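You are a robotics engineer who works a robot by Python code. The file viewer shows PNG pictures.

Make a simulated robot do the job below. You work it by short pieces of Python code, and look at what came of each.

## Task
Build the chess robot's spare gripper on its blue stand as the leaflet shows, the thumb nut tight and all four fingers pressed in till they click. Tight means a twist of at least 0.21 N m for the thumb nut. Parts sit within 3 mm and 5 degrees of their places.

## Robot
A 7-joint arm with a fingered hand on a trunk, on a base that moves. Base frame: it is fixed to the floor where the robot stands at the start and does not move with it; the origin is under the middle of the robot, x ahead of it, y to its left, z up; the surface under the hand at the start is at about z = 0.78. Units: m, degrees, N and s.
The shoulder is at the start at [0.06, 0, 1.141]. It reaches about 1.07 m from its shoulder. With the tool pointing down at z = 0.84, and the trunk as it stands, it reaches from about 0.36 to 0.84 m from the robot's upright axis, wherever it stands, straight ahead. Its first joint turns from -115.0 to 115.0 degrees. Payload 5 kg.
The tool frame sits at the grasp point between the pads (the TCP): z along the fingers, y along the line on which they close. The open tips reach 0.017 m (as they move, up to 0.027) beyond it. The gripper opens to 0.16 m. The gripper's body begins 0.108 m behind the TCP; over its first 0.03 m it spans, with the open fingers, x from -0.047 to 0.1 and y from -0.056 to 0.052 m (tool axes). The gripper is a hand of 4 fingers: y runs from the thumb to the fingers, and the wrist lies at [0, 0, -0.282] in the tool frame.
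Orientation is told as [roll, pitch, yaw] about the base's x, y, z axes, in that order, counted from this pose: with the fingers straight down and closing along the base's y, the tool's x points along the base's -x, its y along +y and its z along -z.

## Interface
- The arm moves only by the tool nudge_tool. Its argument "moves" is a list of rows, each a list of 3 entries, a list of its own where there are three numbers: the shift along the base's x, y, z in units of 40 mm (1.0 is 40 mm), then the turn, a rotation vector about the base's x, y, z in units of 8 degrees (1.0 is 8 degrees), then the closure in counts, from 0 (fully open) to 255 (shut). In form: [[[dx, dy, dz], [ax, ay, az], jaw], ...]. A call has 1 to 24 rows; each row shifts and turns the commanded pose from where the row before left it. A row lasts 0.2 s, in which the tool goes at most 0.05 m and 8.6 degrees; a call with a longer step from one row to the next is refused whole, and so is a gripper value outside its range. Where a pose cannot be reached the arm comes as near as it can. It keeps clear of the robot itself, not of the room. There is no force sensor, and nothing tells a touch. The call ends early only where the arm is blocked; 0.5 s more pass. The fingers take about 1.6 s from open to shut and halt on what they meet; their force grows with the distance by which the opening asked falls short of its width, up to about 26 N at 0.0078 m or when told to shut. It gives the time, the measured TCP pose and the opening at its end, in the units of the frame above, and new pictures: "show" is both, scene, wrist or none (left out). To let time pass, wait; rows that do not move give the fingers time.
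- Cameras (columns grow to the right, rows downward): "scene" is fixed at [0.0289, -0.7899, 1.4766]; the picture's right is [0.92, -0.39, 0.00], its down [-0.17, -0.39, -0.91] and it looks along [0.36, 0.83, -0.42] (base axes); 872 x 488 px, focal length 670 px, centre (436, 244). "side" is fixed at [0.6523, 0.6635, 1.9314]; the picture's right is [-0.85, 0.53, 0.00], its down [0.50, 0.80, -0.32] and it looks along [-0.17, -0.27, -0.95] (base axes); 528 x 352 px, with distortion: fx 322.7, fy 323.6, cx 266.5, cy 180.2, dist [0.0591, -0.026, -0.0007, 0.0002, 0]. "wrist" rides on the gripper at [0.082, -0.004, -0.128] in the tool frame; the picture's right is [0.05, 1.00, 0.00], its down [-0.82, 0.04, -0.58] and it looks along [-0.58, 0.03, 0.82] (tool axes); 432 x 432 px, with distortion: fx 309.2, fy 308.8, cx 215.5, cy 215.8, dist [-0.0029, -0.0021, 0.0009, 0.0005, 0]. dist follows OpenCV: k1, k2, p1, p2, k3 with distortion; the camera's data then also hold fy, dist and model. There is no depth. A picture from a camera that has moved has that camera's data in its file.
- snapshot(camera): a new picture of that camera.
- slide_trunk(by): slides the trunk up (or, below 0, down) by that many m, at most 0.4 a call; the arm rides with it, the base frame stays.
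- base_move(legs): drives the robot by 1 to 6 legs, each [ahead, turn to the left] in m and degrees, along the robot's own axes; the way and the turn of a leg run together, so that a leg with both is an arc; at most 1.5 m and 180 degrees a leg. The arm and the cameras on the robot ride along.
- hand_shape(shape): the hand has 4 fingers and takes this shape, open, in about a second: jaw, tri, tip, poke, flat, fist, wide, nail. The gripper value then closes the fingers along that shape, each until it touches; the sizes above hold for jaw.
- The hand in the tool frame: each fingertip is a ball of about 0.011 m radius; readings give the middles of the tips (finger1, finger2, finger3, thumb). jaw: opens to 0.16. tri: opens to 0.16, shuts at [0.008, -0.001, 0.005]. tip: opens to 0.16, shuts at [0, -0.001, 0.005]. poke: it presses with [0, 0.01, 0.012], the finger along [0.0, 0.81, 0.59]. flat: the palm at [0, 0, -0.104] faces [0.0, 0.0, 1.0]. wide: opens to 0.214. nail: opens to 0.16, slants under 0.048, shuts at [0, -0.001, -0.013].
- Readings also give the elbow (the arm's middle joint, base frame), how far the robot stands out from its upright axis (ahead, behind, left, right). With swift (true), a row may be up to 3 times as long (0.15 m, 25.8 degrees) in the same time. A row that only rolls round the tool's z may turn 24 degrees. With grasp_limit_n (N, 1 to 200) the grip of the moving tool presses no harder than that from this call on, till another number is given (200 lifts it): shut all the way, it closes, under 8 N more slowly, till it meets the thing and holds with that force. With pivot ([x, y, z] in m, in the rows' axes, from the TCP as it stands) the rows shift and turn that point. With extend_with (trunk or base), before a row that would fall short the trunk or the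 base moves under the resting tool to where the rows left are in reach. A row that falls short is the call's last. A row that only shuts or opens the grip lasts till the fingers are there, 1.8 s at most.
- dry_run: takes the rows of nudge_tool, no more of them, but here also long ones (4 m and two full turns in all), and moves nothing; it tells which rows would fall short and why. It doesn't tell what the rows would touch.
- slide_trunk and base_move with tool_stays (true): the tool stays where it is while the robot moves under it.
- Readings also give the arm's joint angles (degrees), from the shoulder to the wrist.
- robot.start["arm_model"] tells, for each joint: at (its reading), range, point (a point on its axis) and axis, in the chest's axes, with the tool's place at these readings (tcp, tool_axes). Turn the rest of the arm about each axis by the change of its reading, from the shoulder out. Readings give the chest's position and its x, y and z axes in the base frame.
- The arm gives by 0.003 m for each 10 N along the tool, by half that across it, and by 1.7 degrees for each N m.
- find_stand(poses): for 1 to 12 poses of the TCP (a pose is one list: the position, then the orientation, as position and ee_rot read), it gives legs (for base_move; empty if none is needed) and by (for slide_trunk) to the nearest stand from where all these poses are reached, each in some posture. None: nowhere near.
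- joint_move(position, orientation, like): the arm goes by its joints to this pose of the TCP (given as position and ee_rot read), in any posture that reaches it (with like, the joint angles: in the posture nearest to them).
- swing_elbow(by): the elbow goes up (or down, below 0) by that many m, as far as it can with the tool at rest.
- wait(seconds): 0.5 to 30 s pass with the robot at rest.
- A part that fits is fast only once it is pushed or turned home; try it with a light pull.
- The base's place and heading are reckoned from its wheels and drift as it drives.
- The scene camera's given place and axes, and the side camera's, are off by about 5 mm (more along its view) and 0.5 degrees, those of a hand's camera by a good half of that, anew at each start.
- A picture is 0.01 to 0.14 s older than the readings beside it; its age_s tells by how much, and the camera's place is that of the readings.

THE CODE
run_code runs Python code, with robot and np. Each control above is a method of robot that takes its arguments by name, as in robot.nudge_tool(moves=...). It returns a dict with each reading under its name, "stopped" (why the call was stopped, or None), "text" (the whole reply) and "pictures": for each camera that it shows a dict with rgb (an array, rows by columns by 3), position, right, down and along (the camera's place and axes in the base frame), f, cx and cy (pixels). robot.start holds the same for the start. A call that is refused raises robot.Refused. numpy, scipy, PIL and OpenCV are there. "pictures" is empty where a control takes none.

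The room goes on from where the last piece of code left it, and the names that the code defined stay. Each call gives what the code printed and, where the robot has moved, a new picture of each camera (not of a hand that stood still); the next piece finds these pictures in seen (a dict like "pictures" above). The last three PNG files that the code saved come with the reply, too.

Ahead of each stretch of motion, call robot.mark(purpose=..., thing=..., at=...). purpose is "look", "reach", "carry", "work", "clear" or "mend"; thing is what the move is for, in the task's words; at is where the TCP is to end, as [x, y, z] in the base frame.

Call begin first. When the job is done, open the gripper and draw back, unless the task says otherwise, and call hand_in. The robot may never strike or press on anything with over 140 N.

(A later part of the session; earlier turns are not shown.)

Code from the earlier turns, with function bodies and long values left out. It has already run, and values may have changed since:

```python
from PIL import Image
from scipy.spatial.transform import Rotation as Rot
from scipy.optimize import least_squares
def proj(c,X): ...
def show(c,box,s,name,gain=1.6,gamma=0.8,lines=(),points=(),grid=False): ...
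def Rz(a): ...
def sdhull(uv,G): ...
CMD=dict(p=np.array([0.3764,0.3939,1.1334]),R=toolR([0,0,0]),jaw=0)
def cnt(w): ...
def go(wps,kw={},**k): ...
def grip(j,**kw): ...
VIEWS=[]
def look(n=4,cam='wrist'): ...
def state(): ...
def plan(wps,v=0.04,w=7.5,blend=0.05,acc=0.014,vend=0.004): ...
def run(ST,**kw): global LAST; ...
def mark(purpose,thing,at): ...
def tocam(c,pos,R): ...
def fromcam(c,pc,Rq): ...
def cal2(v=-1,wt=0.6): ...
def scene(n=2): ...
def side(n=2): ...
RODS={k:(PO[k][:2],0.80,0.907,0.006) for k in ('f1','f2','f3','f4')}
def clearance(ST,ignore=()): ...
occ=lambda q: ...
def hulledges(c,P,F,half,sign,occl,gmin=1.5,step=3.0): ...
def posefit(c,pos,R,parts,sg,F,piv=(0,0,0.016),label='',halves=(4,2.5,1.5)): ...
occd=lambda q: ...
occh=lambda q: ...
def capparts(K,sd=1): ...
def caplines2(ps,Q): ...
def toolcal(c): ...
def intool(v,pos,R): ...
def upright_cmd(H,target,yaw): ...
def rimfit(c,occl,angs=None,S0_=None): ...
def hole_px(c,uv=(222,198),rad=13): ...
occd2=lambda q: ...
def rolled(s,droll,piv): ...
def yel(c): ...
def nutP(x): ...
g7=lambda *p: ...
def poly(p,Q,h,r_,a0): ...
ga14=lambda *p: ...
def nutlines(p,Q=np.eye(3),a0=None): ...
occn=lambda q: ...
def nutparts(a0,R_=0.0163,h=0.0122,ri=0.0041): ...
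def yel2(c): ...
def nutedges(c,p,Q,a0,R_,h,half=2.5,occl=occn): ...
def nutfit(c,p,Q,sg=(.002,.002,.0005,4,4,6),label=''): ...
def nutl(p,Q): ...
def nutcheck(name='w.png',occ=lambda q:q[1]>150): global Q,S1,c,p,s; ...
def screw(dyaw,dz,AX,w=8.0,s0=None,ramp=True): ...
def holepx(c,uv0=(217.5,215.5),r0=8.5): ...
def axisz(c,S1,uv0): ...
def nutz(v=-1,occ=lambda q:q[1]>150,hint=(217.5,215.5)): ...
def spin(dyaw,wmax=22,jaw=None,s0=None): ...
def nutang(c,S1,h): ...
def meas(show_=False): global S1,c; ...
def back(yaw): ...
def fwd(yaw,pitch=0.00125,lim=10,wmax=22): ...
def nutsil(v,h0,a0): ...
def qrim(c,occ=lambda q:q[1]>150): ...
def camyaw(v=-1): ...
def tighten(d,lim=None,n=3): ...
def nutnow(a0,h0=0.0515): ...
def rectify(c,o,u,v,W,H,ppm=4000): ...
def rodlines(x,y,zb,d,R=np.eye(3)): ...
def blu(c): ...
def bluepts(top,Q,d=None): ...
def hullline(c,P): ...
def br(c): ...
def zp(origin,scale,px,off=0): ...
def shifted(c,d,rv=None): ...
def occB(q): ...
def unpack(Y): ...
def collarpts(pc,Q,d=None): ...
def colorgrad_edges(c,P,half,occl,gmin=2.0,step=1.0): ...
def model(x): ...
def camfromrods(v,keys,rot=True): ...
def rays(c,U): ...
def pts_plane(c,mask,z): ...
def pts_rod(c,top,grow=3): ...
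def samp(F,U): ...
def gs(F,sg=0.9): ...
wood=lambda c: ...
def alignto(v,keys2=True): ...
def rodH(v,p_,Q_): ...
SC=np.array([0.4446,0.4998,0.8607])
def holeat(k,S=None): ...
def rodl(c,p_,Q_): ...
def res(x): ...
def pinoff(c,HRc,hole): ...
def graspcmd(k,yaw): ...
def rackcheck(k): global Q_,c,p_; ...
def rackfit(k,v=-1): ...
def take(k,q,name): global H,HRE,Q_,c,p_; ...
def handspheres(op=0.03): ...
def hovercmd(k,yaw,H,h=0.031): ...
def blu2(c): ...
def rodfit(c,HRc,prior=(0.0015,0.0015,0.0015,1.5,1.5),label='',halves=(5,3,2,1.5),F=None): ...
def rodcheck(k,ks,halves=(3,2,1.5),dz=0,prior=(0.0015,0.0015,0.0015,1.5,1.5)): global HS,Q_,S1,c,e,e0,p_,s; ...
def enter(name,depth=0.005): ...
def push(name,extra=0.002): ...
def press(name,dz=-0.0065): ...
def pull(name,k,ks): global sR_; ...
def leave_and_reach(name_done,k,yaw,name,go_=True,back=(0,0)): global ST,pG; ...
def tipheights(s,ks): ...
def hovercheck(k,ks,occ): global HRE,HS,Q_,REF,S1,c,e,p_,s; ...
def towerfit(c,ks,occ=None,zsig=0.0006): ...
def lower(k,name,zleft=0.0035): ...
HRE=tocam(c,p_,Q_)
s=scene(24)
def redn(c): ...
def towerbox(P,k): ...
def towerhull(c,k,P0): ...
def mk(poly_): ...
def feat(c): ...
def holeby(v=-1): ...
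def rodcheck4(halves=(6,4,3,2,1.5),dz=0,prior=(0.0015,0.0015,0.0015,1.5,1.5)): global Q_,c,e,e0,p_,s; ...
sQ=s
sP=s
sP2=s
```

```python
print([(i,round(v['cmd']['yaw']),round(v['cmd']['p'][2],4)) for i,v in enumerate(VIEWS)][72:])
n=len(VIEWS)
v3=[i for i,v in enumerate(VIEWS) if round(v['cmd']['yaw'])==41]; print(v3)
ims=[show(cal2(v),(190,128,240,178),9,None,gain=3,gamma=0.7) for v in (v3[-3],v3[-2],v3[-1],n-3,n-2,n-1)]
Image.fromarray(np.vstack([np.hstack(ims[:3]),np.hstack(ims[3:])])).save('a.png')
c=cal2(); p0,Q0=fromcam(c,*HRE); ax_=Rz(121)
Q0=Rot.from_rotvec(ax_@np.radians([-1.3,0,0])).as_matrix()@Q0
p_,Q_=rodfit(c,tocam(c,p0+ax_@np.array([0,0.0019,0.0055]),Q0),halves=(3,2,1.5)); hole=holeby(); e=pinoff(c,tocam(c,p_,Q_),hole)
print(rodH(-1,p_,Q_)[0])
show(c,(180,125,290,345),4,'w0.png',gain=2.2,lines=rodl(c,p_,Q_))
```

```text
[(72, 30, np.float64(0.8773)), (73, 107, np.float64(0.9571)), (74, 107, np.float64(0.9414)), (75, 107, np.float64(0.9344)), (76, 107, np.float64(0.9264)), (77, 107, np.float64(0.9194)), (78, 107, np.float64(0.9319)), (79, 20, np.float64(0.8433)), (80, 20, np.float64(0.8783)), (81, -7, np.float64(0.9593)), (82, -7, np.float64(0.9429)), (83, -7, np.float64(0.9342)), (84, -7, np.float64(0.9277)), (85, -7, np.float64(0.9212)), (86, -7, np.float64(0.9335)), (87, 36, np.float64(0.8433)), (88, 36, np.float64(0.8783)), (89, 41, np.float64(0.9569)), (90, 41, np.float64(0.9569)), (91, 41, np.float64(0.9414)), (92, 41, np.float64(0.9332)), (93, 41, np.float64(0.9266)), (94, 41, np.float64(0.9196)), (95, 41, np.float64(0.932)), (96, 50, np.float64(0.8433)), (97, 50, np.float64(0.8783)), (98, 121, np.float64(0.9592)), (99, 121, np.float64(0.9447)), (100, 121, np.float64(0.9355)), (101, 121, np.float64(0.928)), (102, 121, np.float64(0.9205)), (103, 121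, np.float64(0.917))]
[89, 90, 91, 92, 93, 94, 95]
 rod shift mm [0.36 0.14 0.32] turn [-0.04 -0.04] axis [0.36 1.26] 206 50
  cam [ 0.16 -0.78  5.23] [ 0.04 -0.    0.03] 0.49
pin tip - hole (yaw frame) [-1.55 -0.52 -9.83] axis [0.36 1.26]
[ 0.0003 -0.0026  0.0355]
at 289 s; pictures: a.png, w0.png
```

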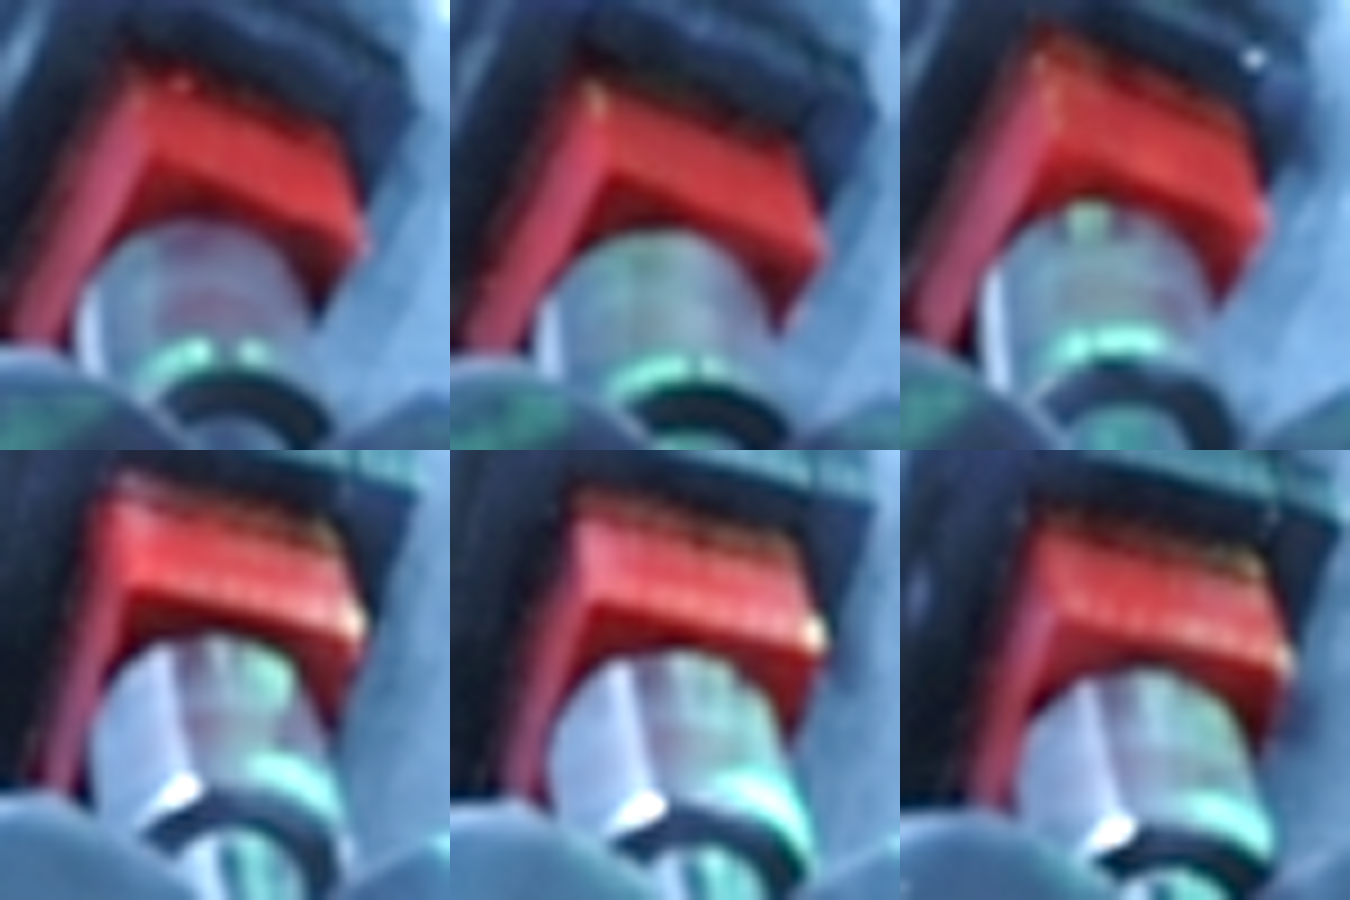

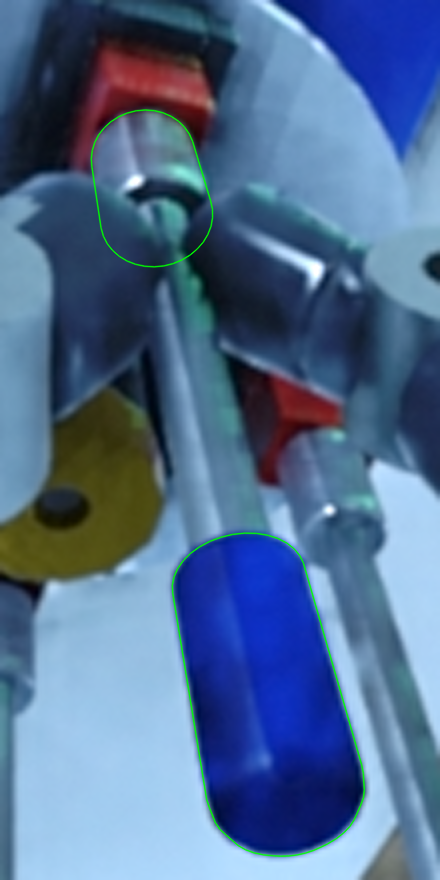

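```python
def bluefit(c,top0,Q,halves=(8,5,3,2,1.5)):
    x=np.zeros(3); F=blu(c); im=c['rgb'].astype(float); B=im[...,2]/(im[...,0]+5)
    for half in halves:
        Pb=bluepts(top0+x,Q); ub=proj(c,Pb).mean(0)
        def occ(q):
            o=q+(q-ub)/np.linalg.norm(q-ub)*(half+3); return q[1]>400 or q[0]>428 or (half<4 and samp(B,o[None])[0]>2.0)
        U=hulledges(c,Pb,F,half,-1,occ,gmin=3,step=1.0)
        x=least_squares(lambda x:np.r_[sdhull(proj(c,bluepts(top0+x,Q)),U),x/0.005],x,x_scale=0.001,loss='soft_l1',f_scale=0.5).x
    return top0+x,len(U)
def relcam(v0,v1,regs):
    """camera of view v1 in the frame of view v0, by the stand's plate and rim"""
    c0,c1=cal2(v0),cal2(v1); F0,F=feat(c0),feat(c1); G=np.hypot(*np.gradient(F0[0]))+np.hypot(*np.gradient(F0[1]))
    PP=[]
    for m,z in regs:
        P,U=pts_plane(c0,m&(G>1.5),z); PP.append((P,[samp(f,U) for f in F0]))
    def res(x):
        cc_=shifted(c1,x[:3],x[3:]); r=[]
        for P,f in PP:
            U=proj(cc_,P)
            for Fk,fk in zip(F,f):
                d=samp(Fk,U)-fk; r.append((d-d.mean())/6)
        return np.concatenate(r+[x[3:]/np.radians(0.1)])
    d0=np.array(c0['position'])-c1['position']
    b=least_squares(res,np.r_[d0,0,0,0],x_scale=[.001]*3+[.003]*3,loss='soft_l1'); return c0,shifted(c1,b.x[:3],b.x[3:])
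def clickdepth(v0,vs,k,regs):
    for v1 in vs:
        c0,c1=relcam(v0,v1,regs); top=holeat(k)+[0,0,0.1106]
        t0,n0=bluefit(c0,top,np.eye(3)); t1,n1=bluefit(c1,t0,np.eye(3))
        print(v0,'->',v1,'tip moved (yaw frame) mm',((t1-t0)@Rz(c0['cmd']['yaw'])*1000).round(2),n0,n1,'camera moved',((np.array(c1['position'])-c0['position'])*1000).round(2))
r3=[(mk([(105,5),(315,100),(282,160),(272,150),(240,112),(190,98),(140,105),(95,130),(85,125)]),0.787),(mk([(100,138),(140,106),(190,99),(238,113),(270,152),(264,156),(232,120),(190,108),(143,115),(106,143)]),0.857)]
r4=[(mk([(100,22),(318,82),(290,155),(275,150),(245,110),(232,102),(232,74),(200,74),(198,98),(150,103),(108,140),(92,140)]),0.787),(mk([(104,145),(150,105),(195,99),(195,108),(152,113),(110,152)]),0.857),(mk([(232,106),(262,128),(280,160),(273,162),(256,133),(228,114)]),0.857)]
clickdepth(93,(94,95),2,r3)
clickdepth(101,(102,103),3,r4)
```

```text
93 -> 94 tip moved (yaw frame) mm [-0.63  0.37  0.18] 149 168 camera moved [ 0.31 -1.11 -2.89]
93 -> 95 tip moved (yaw frame) mm [ 1.72 -2.4   0.65] 149 125 camera moved [ 1.16 -1.41  2.8 ]
101 -> 102 tip moved (yaw frame) mm [-0.24  1.47 -0.14] 198 197 camera moved [-0.39 -0.35 -2.  ]
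101 -> 103 tip moved (yaw frame) mm [-0.2   1.57 -0.24] 198 205 camera moved [ 0.81 -0.13 -4.74]
at 289 s; pictures: none, as the robot has not moved
```

```python
over=0.0075
s0=state(); mark('work','fourth finger, light pull to check it',s0[:3]+[0,0,over+0.007])
go([dict(dp=[0,0,over])],v=0.004,acc=0.004,vend=0.003)
s0=state()
run(np.vstack([s0,s0,plan([dict(dp=[0,0,0.007])],v=0.002,acc=0.002,vend=0.002)]),grasp_limit_n=3)
rodcheck4(halves=(8,6,4,3,2,1.5),dz=0.0,prior=(0.0015,0.0015,0.004,1.5,1.5)); sR_=s
clickdepth(101,(len(VIEWS)-1,),3,r4)
Image.fromarray(np.hstack([show(x_,(370,190,402,252),14,None,gain=1.8) for x_ in (sP2,sR_)])).save('s0.png')
```

```text
2 rows
t 289.4 pos [0.4582, 0.4532, 0.9281] rot [4.9, 0.0, 120.8] err mm [ 1.2 -0.3  3.6] deg [-0.18  0.11 -0.2 ] w 0.0069 stopped None
   tips [0.0008, 0.012, 0.0058] [0.0002, -0.0126, 0.0022] joints [34.8, 31.7, 62.2, 125.7, -52.0, 58.3, -160.6] chest [0.0695, 0.2222, 1.1399]
t 291.1 pos [0.4585, 0.4529, 0.9323] rot [4.9, -0.1, 120.8] err mm [ 1.5 -0.6  0.8] deg [-0.1   0.16 -0.2 ] w 0.0049 stopped None
   tips [-0.0005, 0.0112, 0.0072] [0.0003, -0.0146, 0.0045] joints [35.5, 31.1, 62.9, 125.6, -51.3, 58.8, -161.5] chest [0.0697, 0.2225, 1.1402]
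 rod shift mm [1.08 0.89 0.02] turn [-0.25  1.09] axis [1.43 0.02] 197 54
  cam [ 0.28 -0.38  0.88] [ 0.   -0.09 -0.03] 0.43
pin tip - hole (yaw frame) [-1.62 -1.12 -8.73] axis [ 0.33 -0.23]
pin tip - hole (yaw frame) [-1.46 -0.44 -8.7 ] axis [1.43 0.02]
101 -> 104 tip moved (yaw frame) mm [ 1.87 -0.8   0.89] 198 196 camera moved [0.51 0.08 1.96]
at 291 s; pictures: scene, wrist, side, w0.png, s0.png
```

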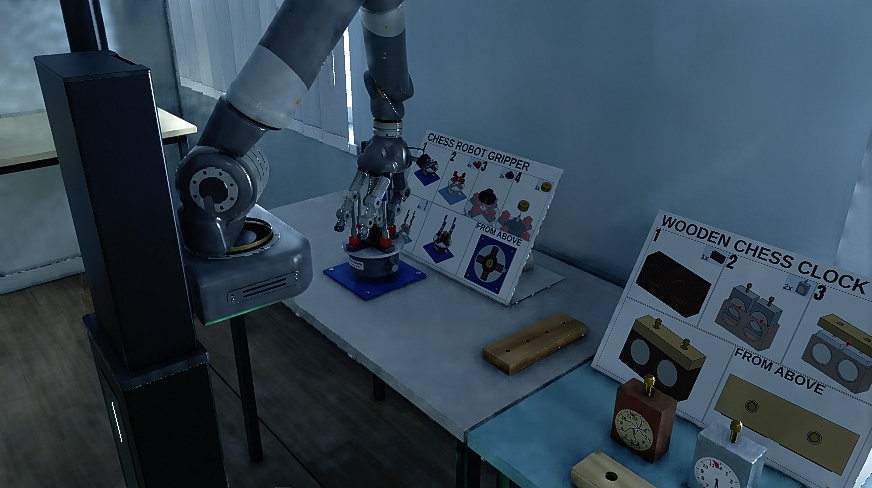

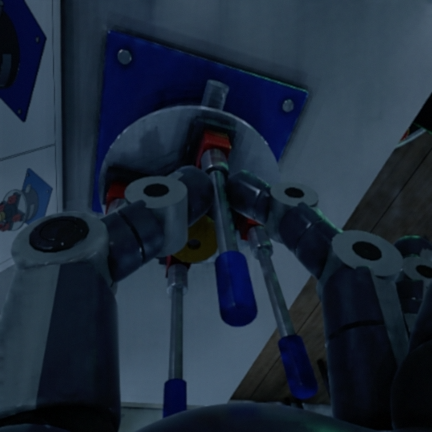

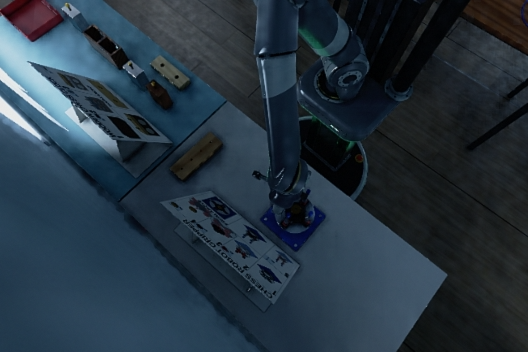

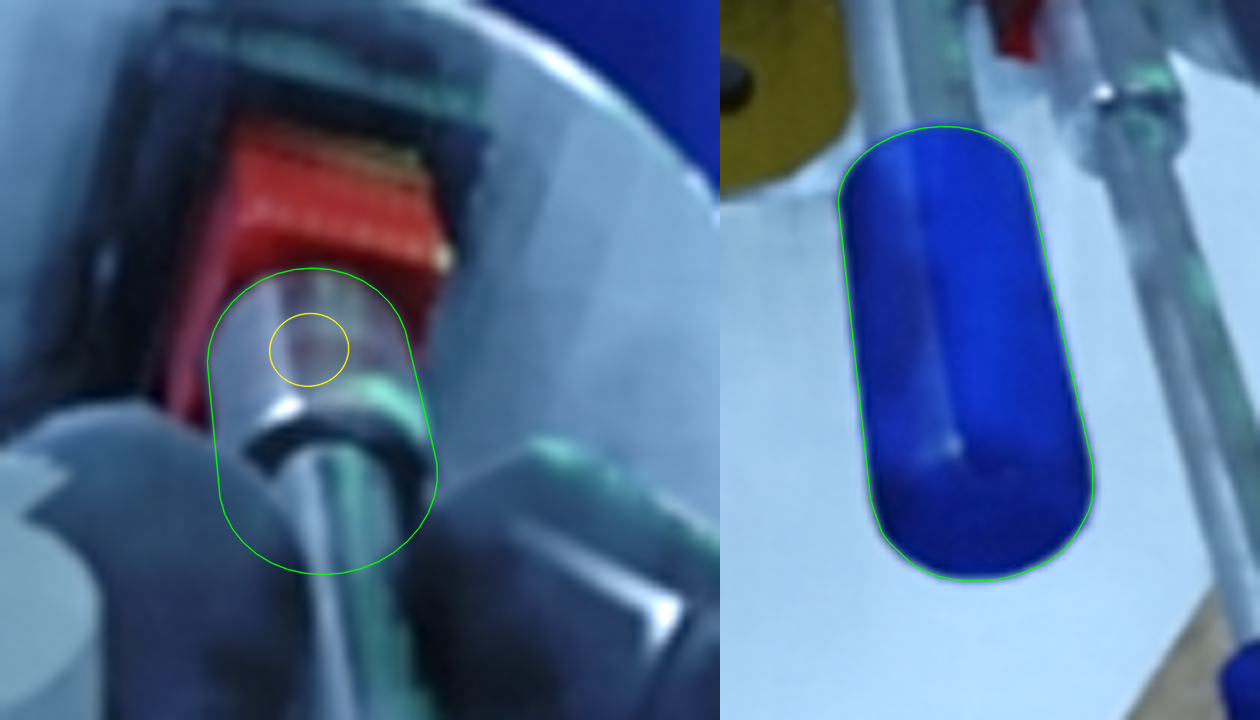

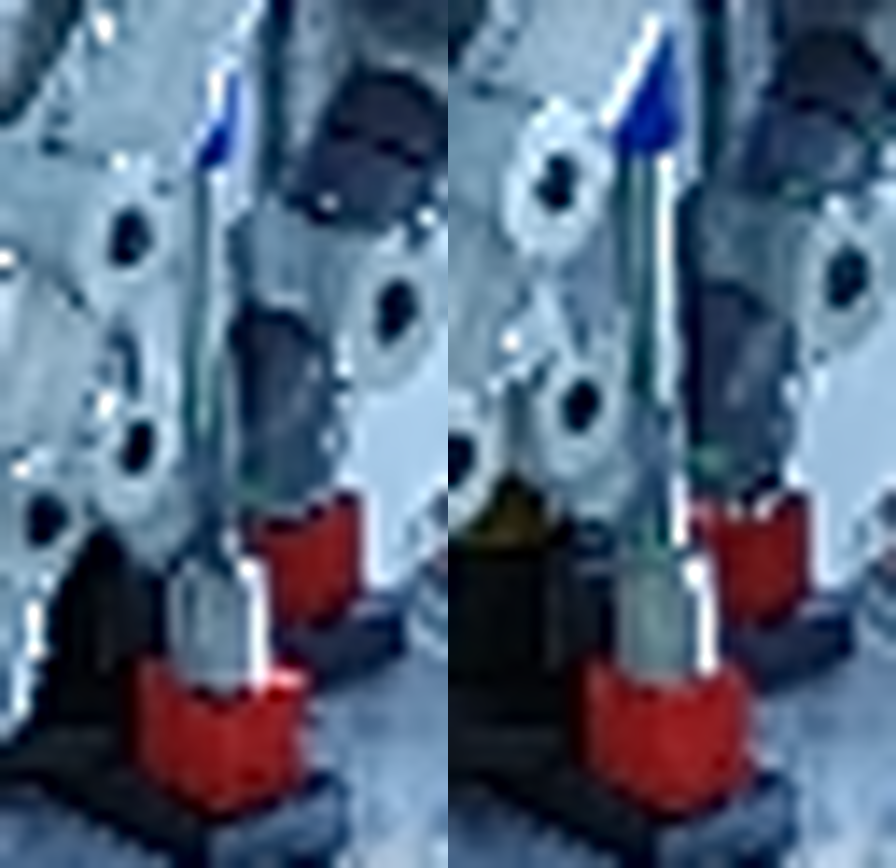

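```python
RODS['p3']=(holeat(3)[:2],0.888,0.994,0.006)
s0=state(); ex=-Rz(s0[3])[:,0]; pE=np.array([0.53,0.27,1.06])
wps=[dict(p=s0[:3]+ex*0.075+[0,0,0.025],blend=0.04),dict(p=pE,yaw=85,tilt=0,roll=0,jaw=0)]
j0=CMD['jaw']; CMD['jaw']=cnt(0.034)
ST=plan(wps,v=0.03,w=8,acc=0.007); print(len(ST)); print(ST[:,:6].round(3)); m=clearance(ST); CMD['jaw']=j0
assert m>0.007
mark('clear','fourth finger, let go and draw back',pE)
grip(cnt(0.034),grasp_limit_n=200)
run(ST)
s=scene(32); sd=side(16); look(8); c=cal2()
L=[hullline(s,bluepts(holeat(k)+[0,0,0.1106],np.eye(3))) for k in range(4)]
show(s,(318,168,432,305),7,'s0.png',gain=1.8)
tipheights(s,(0,1,2,3))
uv=proj(sd,SC)[0]; show(sd,(uv[0]-42,uv[1]-42,uv[0]+42,uv[1]+42),10,'sd.png',gain=1.8,points=[holeat(k)+[0,0,0.1106] for k in range(4)])
uv=proj(c,SC+[0,0,0.05])[0]; print(uv); show(c,(uv[0]-90,uv[1]-90,uv[0]+90,uv[1]+90),5,'w.png',gain=2.2)
```

```text
12
[[  0.46    0.448   0.934 121.     -0.099 200.812]
 [  0.467   0.438   0.938 121.     -0.099 200.812]
 [  0.476   0.422   0.944 121.     -0.099 200.812]
 [  0.487   0.402   0.953 120.14   -0.097 196.017]
 [  0.497   0.38    0.967 117.001  -0.088 178.506]
 [  0.505   0.358   0.983 111.668  -0.074 148.755]
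 [  0.51    0.338   1.001 105.43   -0.056 113.96 ]
 [  0.516   0.317   1.019  99.192  -0.039  79.166]
 [  0.522   0.299   1.035  93.607  -0.024  48.012]
 [  0.526   0.285   1.047  89.38   -0.012  24.432]
 [  0.529   0.275   1.056  86.511  -0.004   8.43 ]
 [  0.53    0.27    1.06   85.      0.      0.   ]]
clearance mm (row, sphere): {'post': (38, 0, 21), 'disc': (53, 0, 21), 'tower0': (43, 0, 21), 'tower2': (55, 0, 36), 'tower3': (31, 0, 21), 'p1': (60, 0, 4), 'p0': (15, 0, 11), 'p2': (18, 0, 76), 'p3': (10, 0, 21)}
t 292.6 pos [0.4595, 0.453, 0.9319] rot [4.9, -0.2, 120.8] err mm [ 2.5 -0.5  0.4] deg [-0.01  0.21 -0.2 ] w 0.0346 stopped None
   tips [0.0, 0.0278, 0.0064] [-0.0004, -0.0289, 0.0038] joints [35.6, 31.1, 63.0, 125.5, -51.3, 58.9, -161.6] chest [0.0696, 0.2223, 1.1402]
t 295.5 pos [0.5319, 0.2706, 1.0624] rot [0.0, 0.0, 84.6] err mm [1.9 0.6 2.4] deg [ 0.   0.  -0.4] w 0.1435 stopped None
   tips [0.0004, 0.0868, 0.0062] [-0.0002, -0.0879, 0.0044] joints [87.4, 24.4, 90.6, 120.7, -48.3, 73.7, -163.7] chest [0.0697, 0.2221, 1.1404]
finger at tower 0 right, up mm [-0.83 -4.6 ]
finger at tower 1 right, up mm [0.17 0.07]
finger at tower 2 right, up mm [0.81 0.08]
finger at tower 3 right, up mm [-1.41  0.02]
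[291.7042 283.9512]
at 296 s; pictures: scene, wrist, side, s0.png, sd.png, w.png
```

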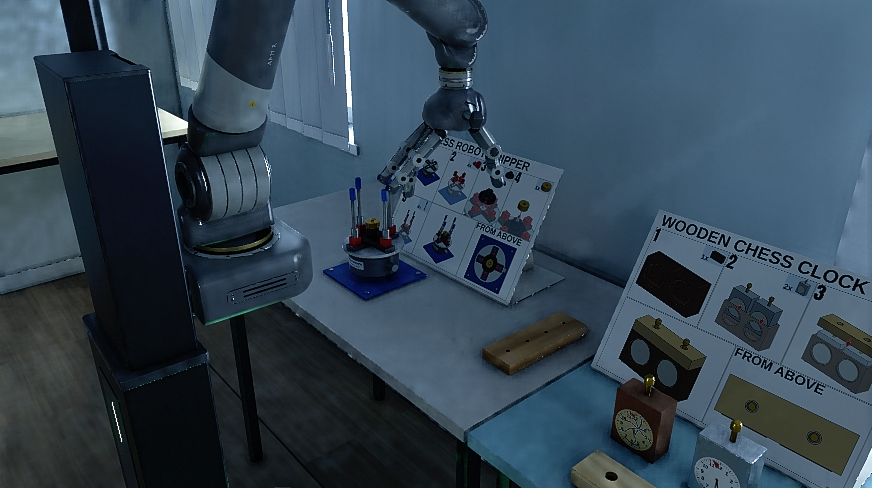

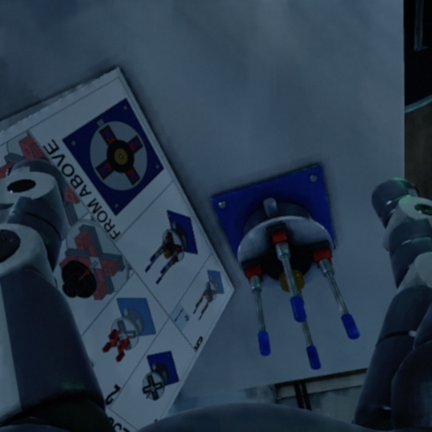

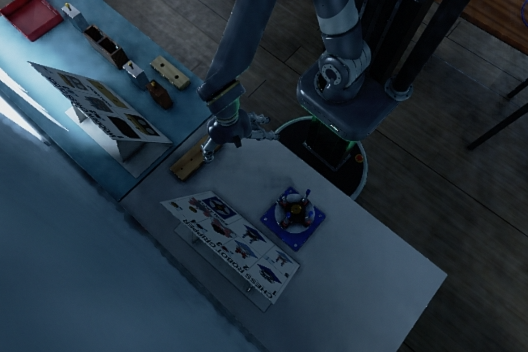

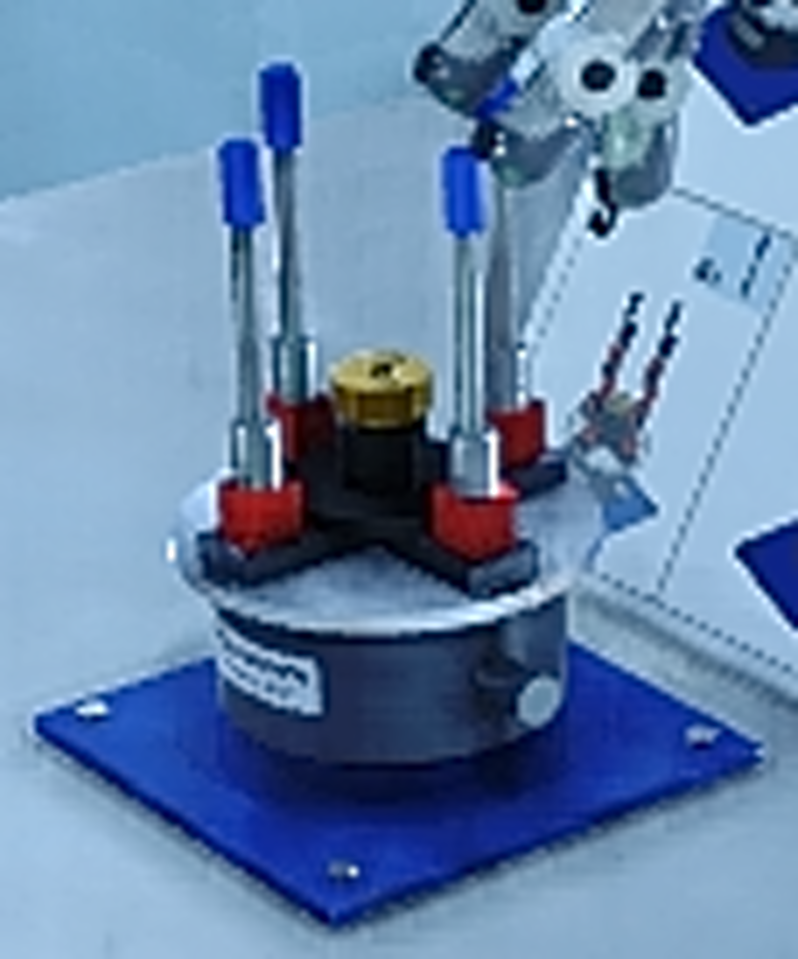

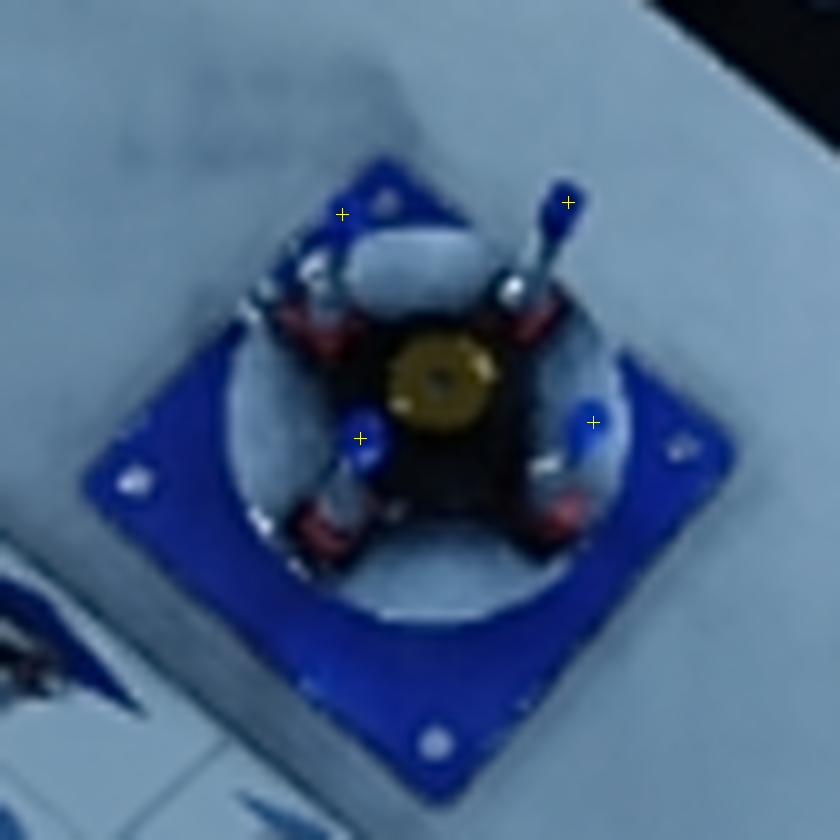

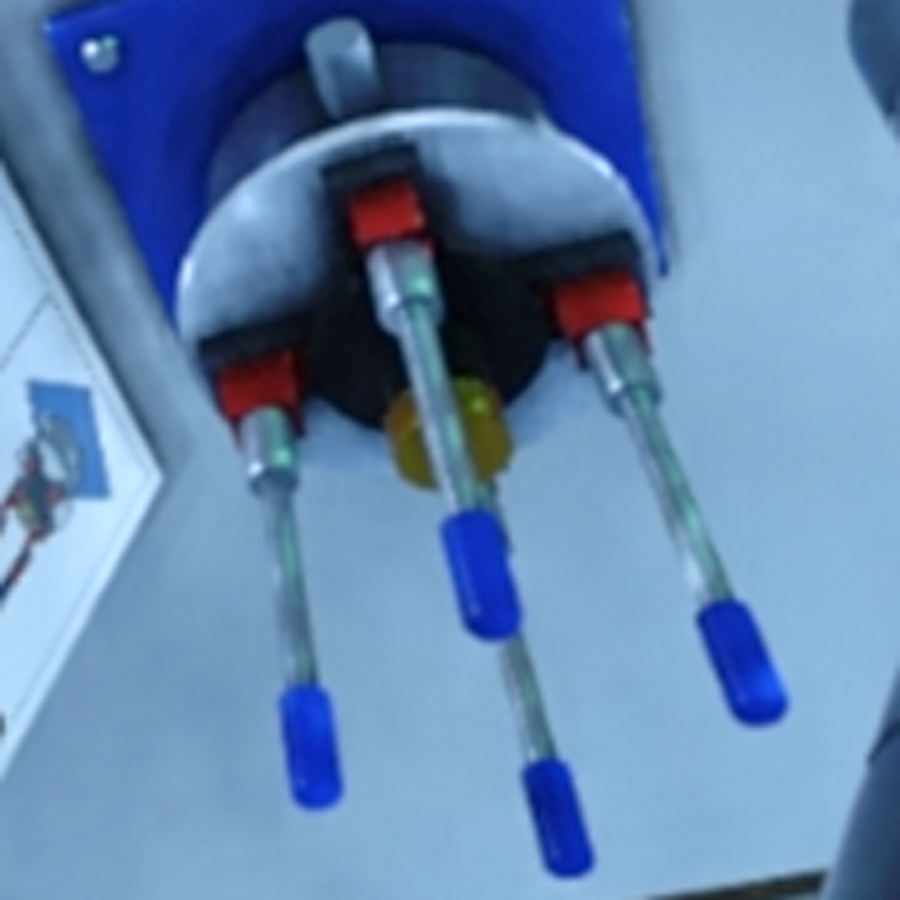

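```python
from PIL import Image
for cam in ["scene","side","wrist"]:
    r = robot.snapshot(camera=cam)
    p = r["pictures"][cam]
    im = Image.fromarray(np.asarray(p["rgb"]).astype(np.uint8))
    im = im.resize((im.width*2, im.height*2), Image.LANCZOS)
    im.save(f"final_{cam}.png")
print(r["text"][:900])
```

```text
taken
at 296 s; pictures: final_scene.png, final_side.png, final_wrist.png
```

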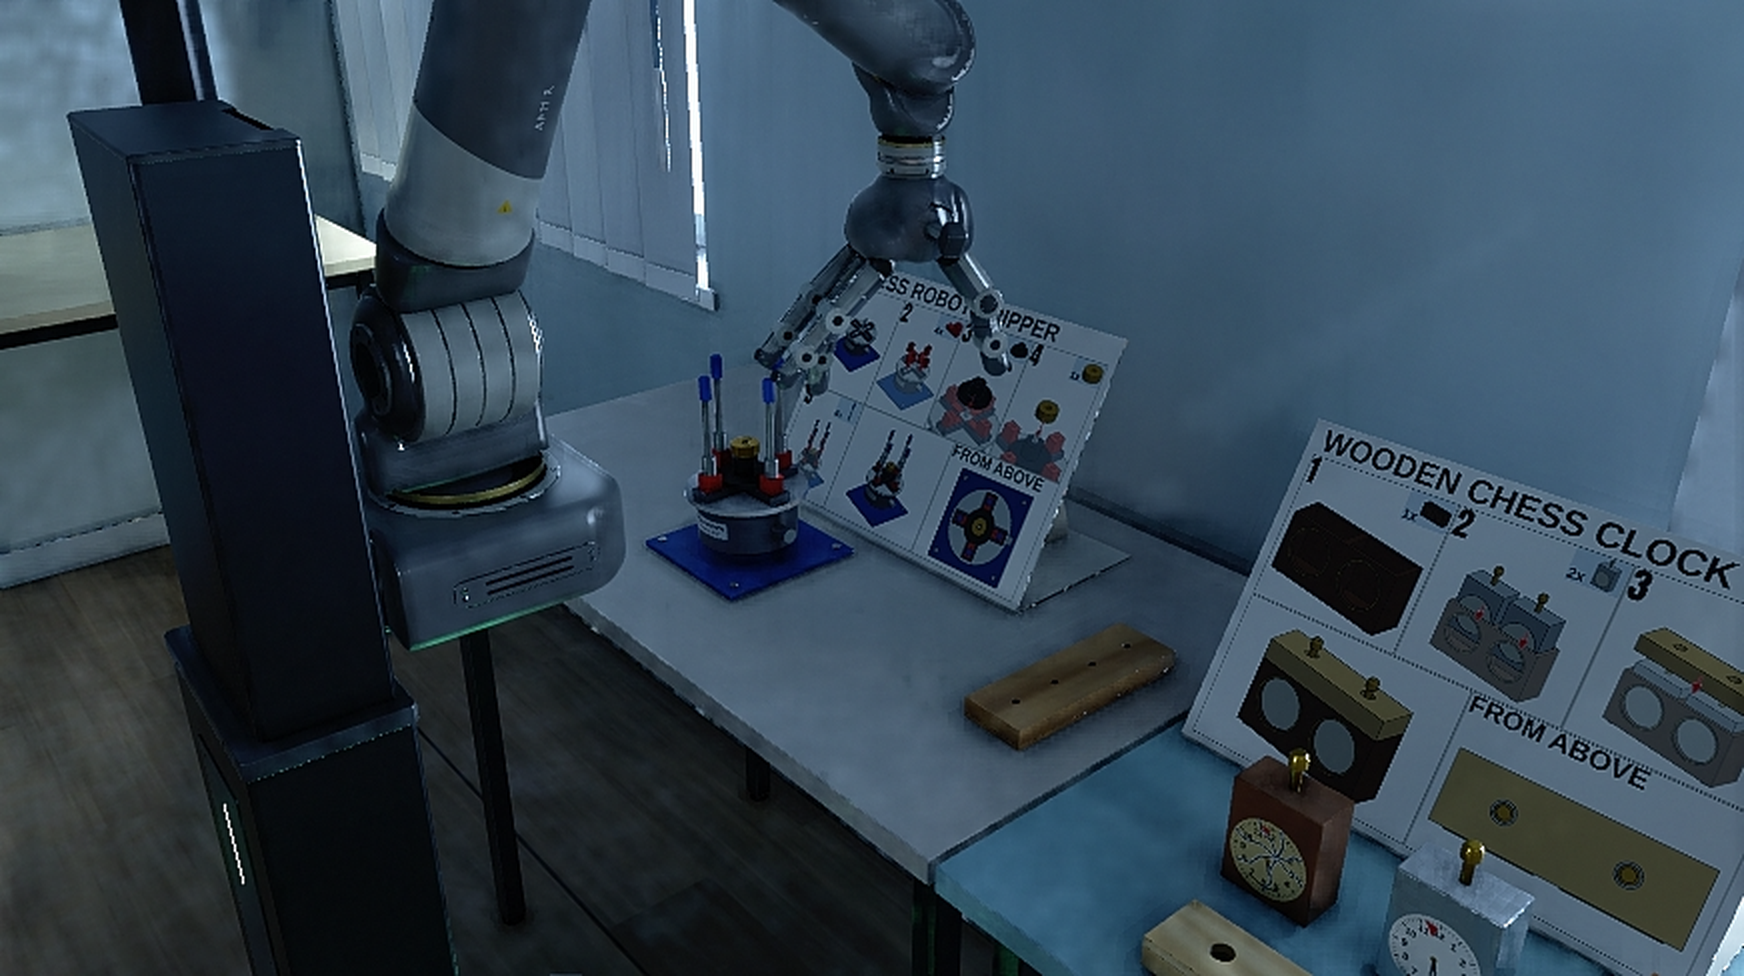

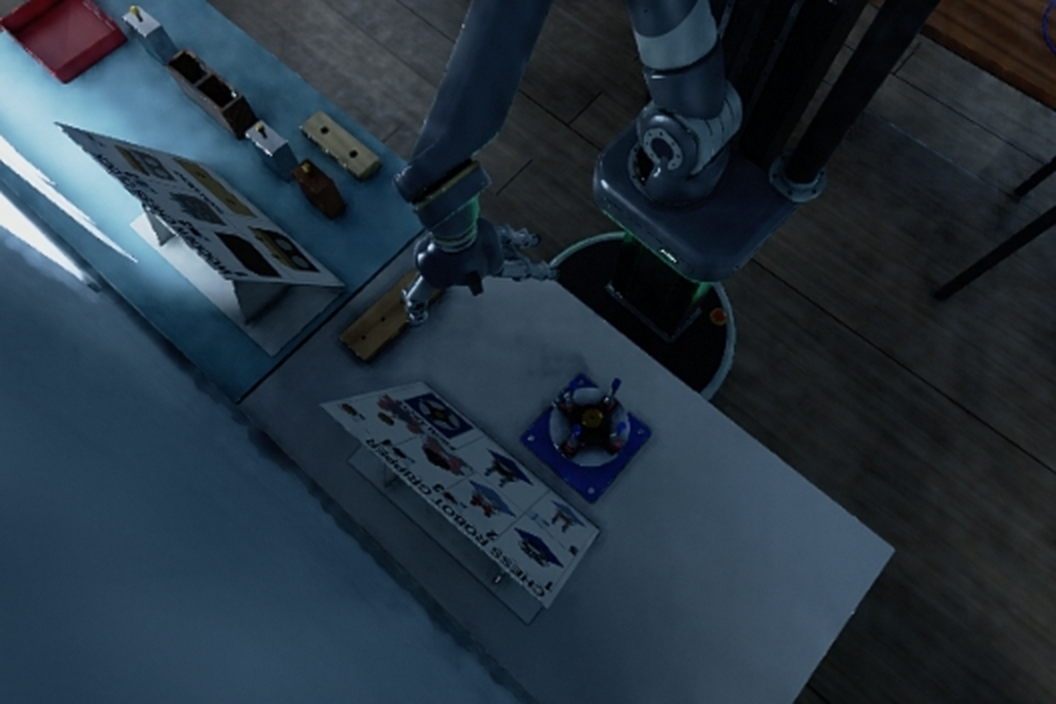

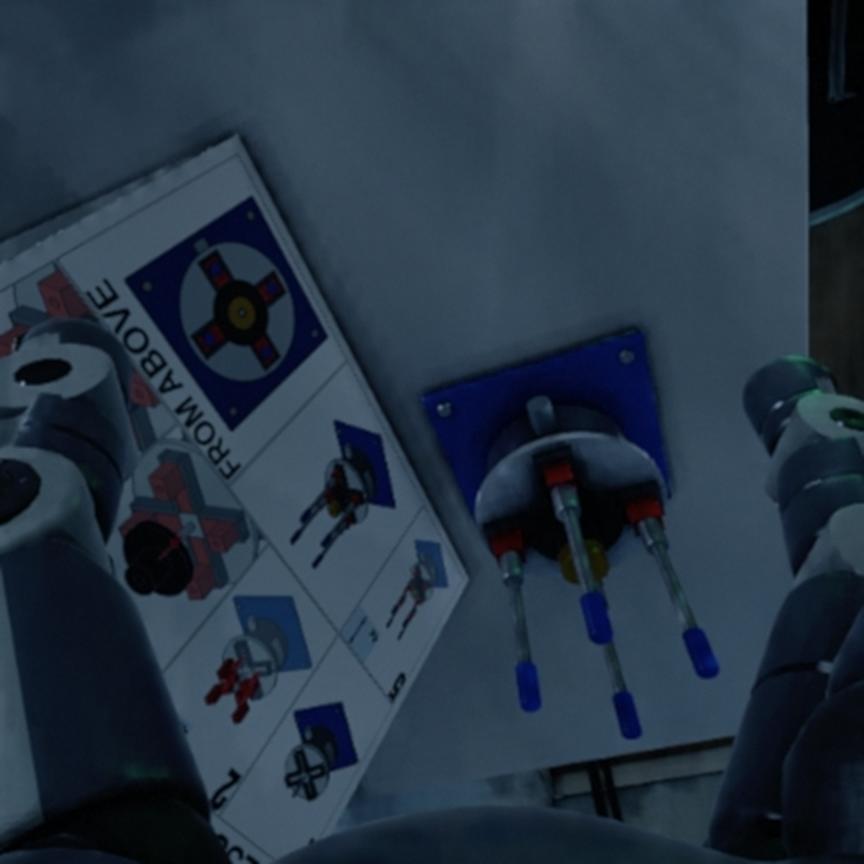

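Request:
hand_in()

```text
Handed in.
```

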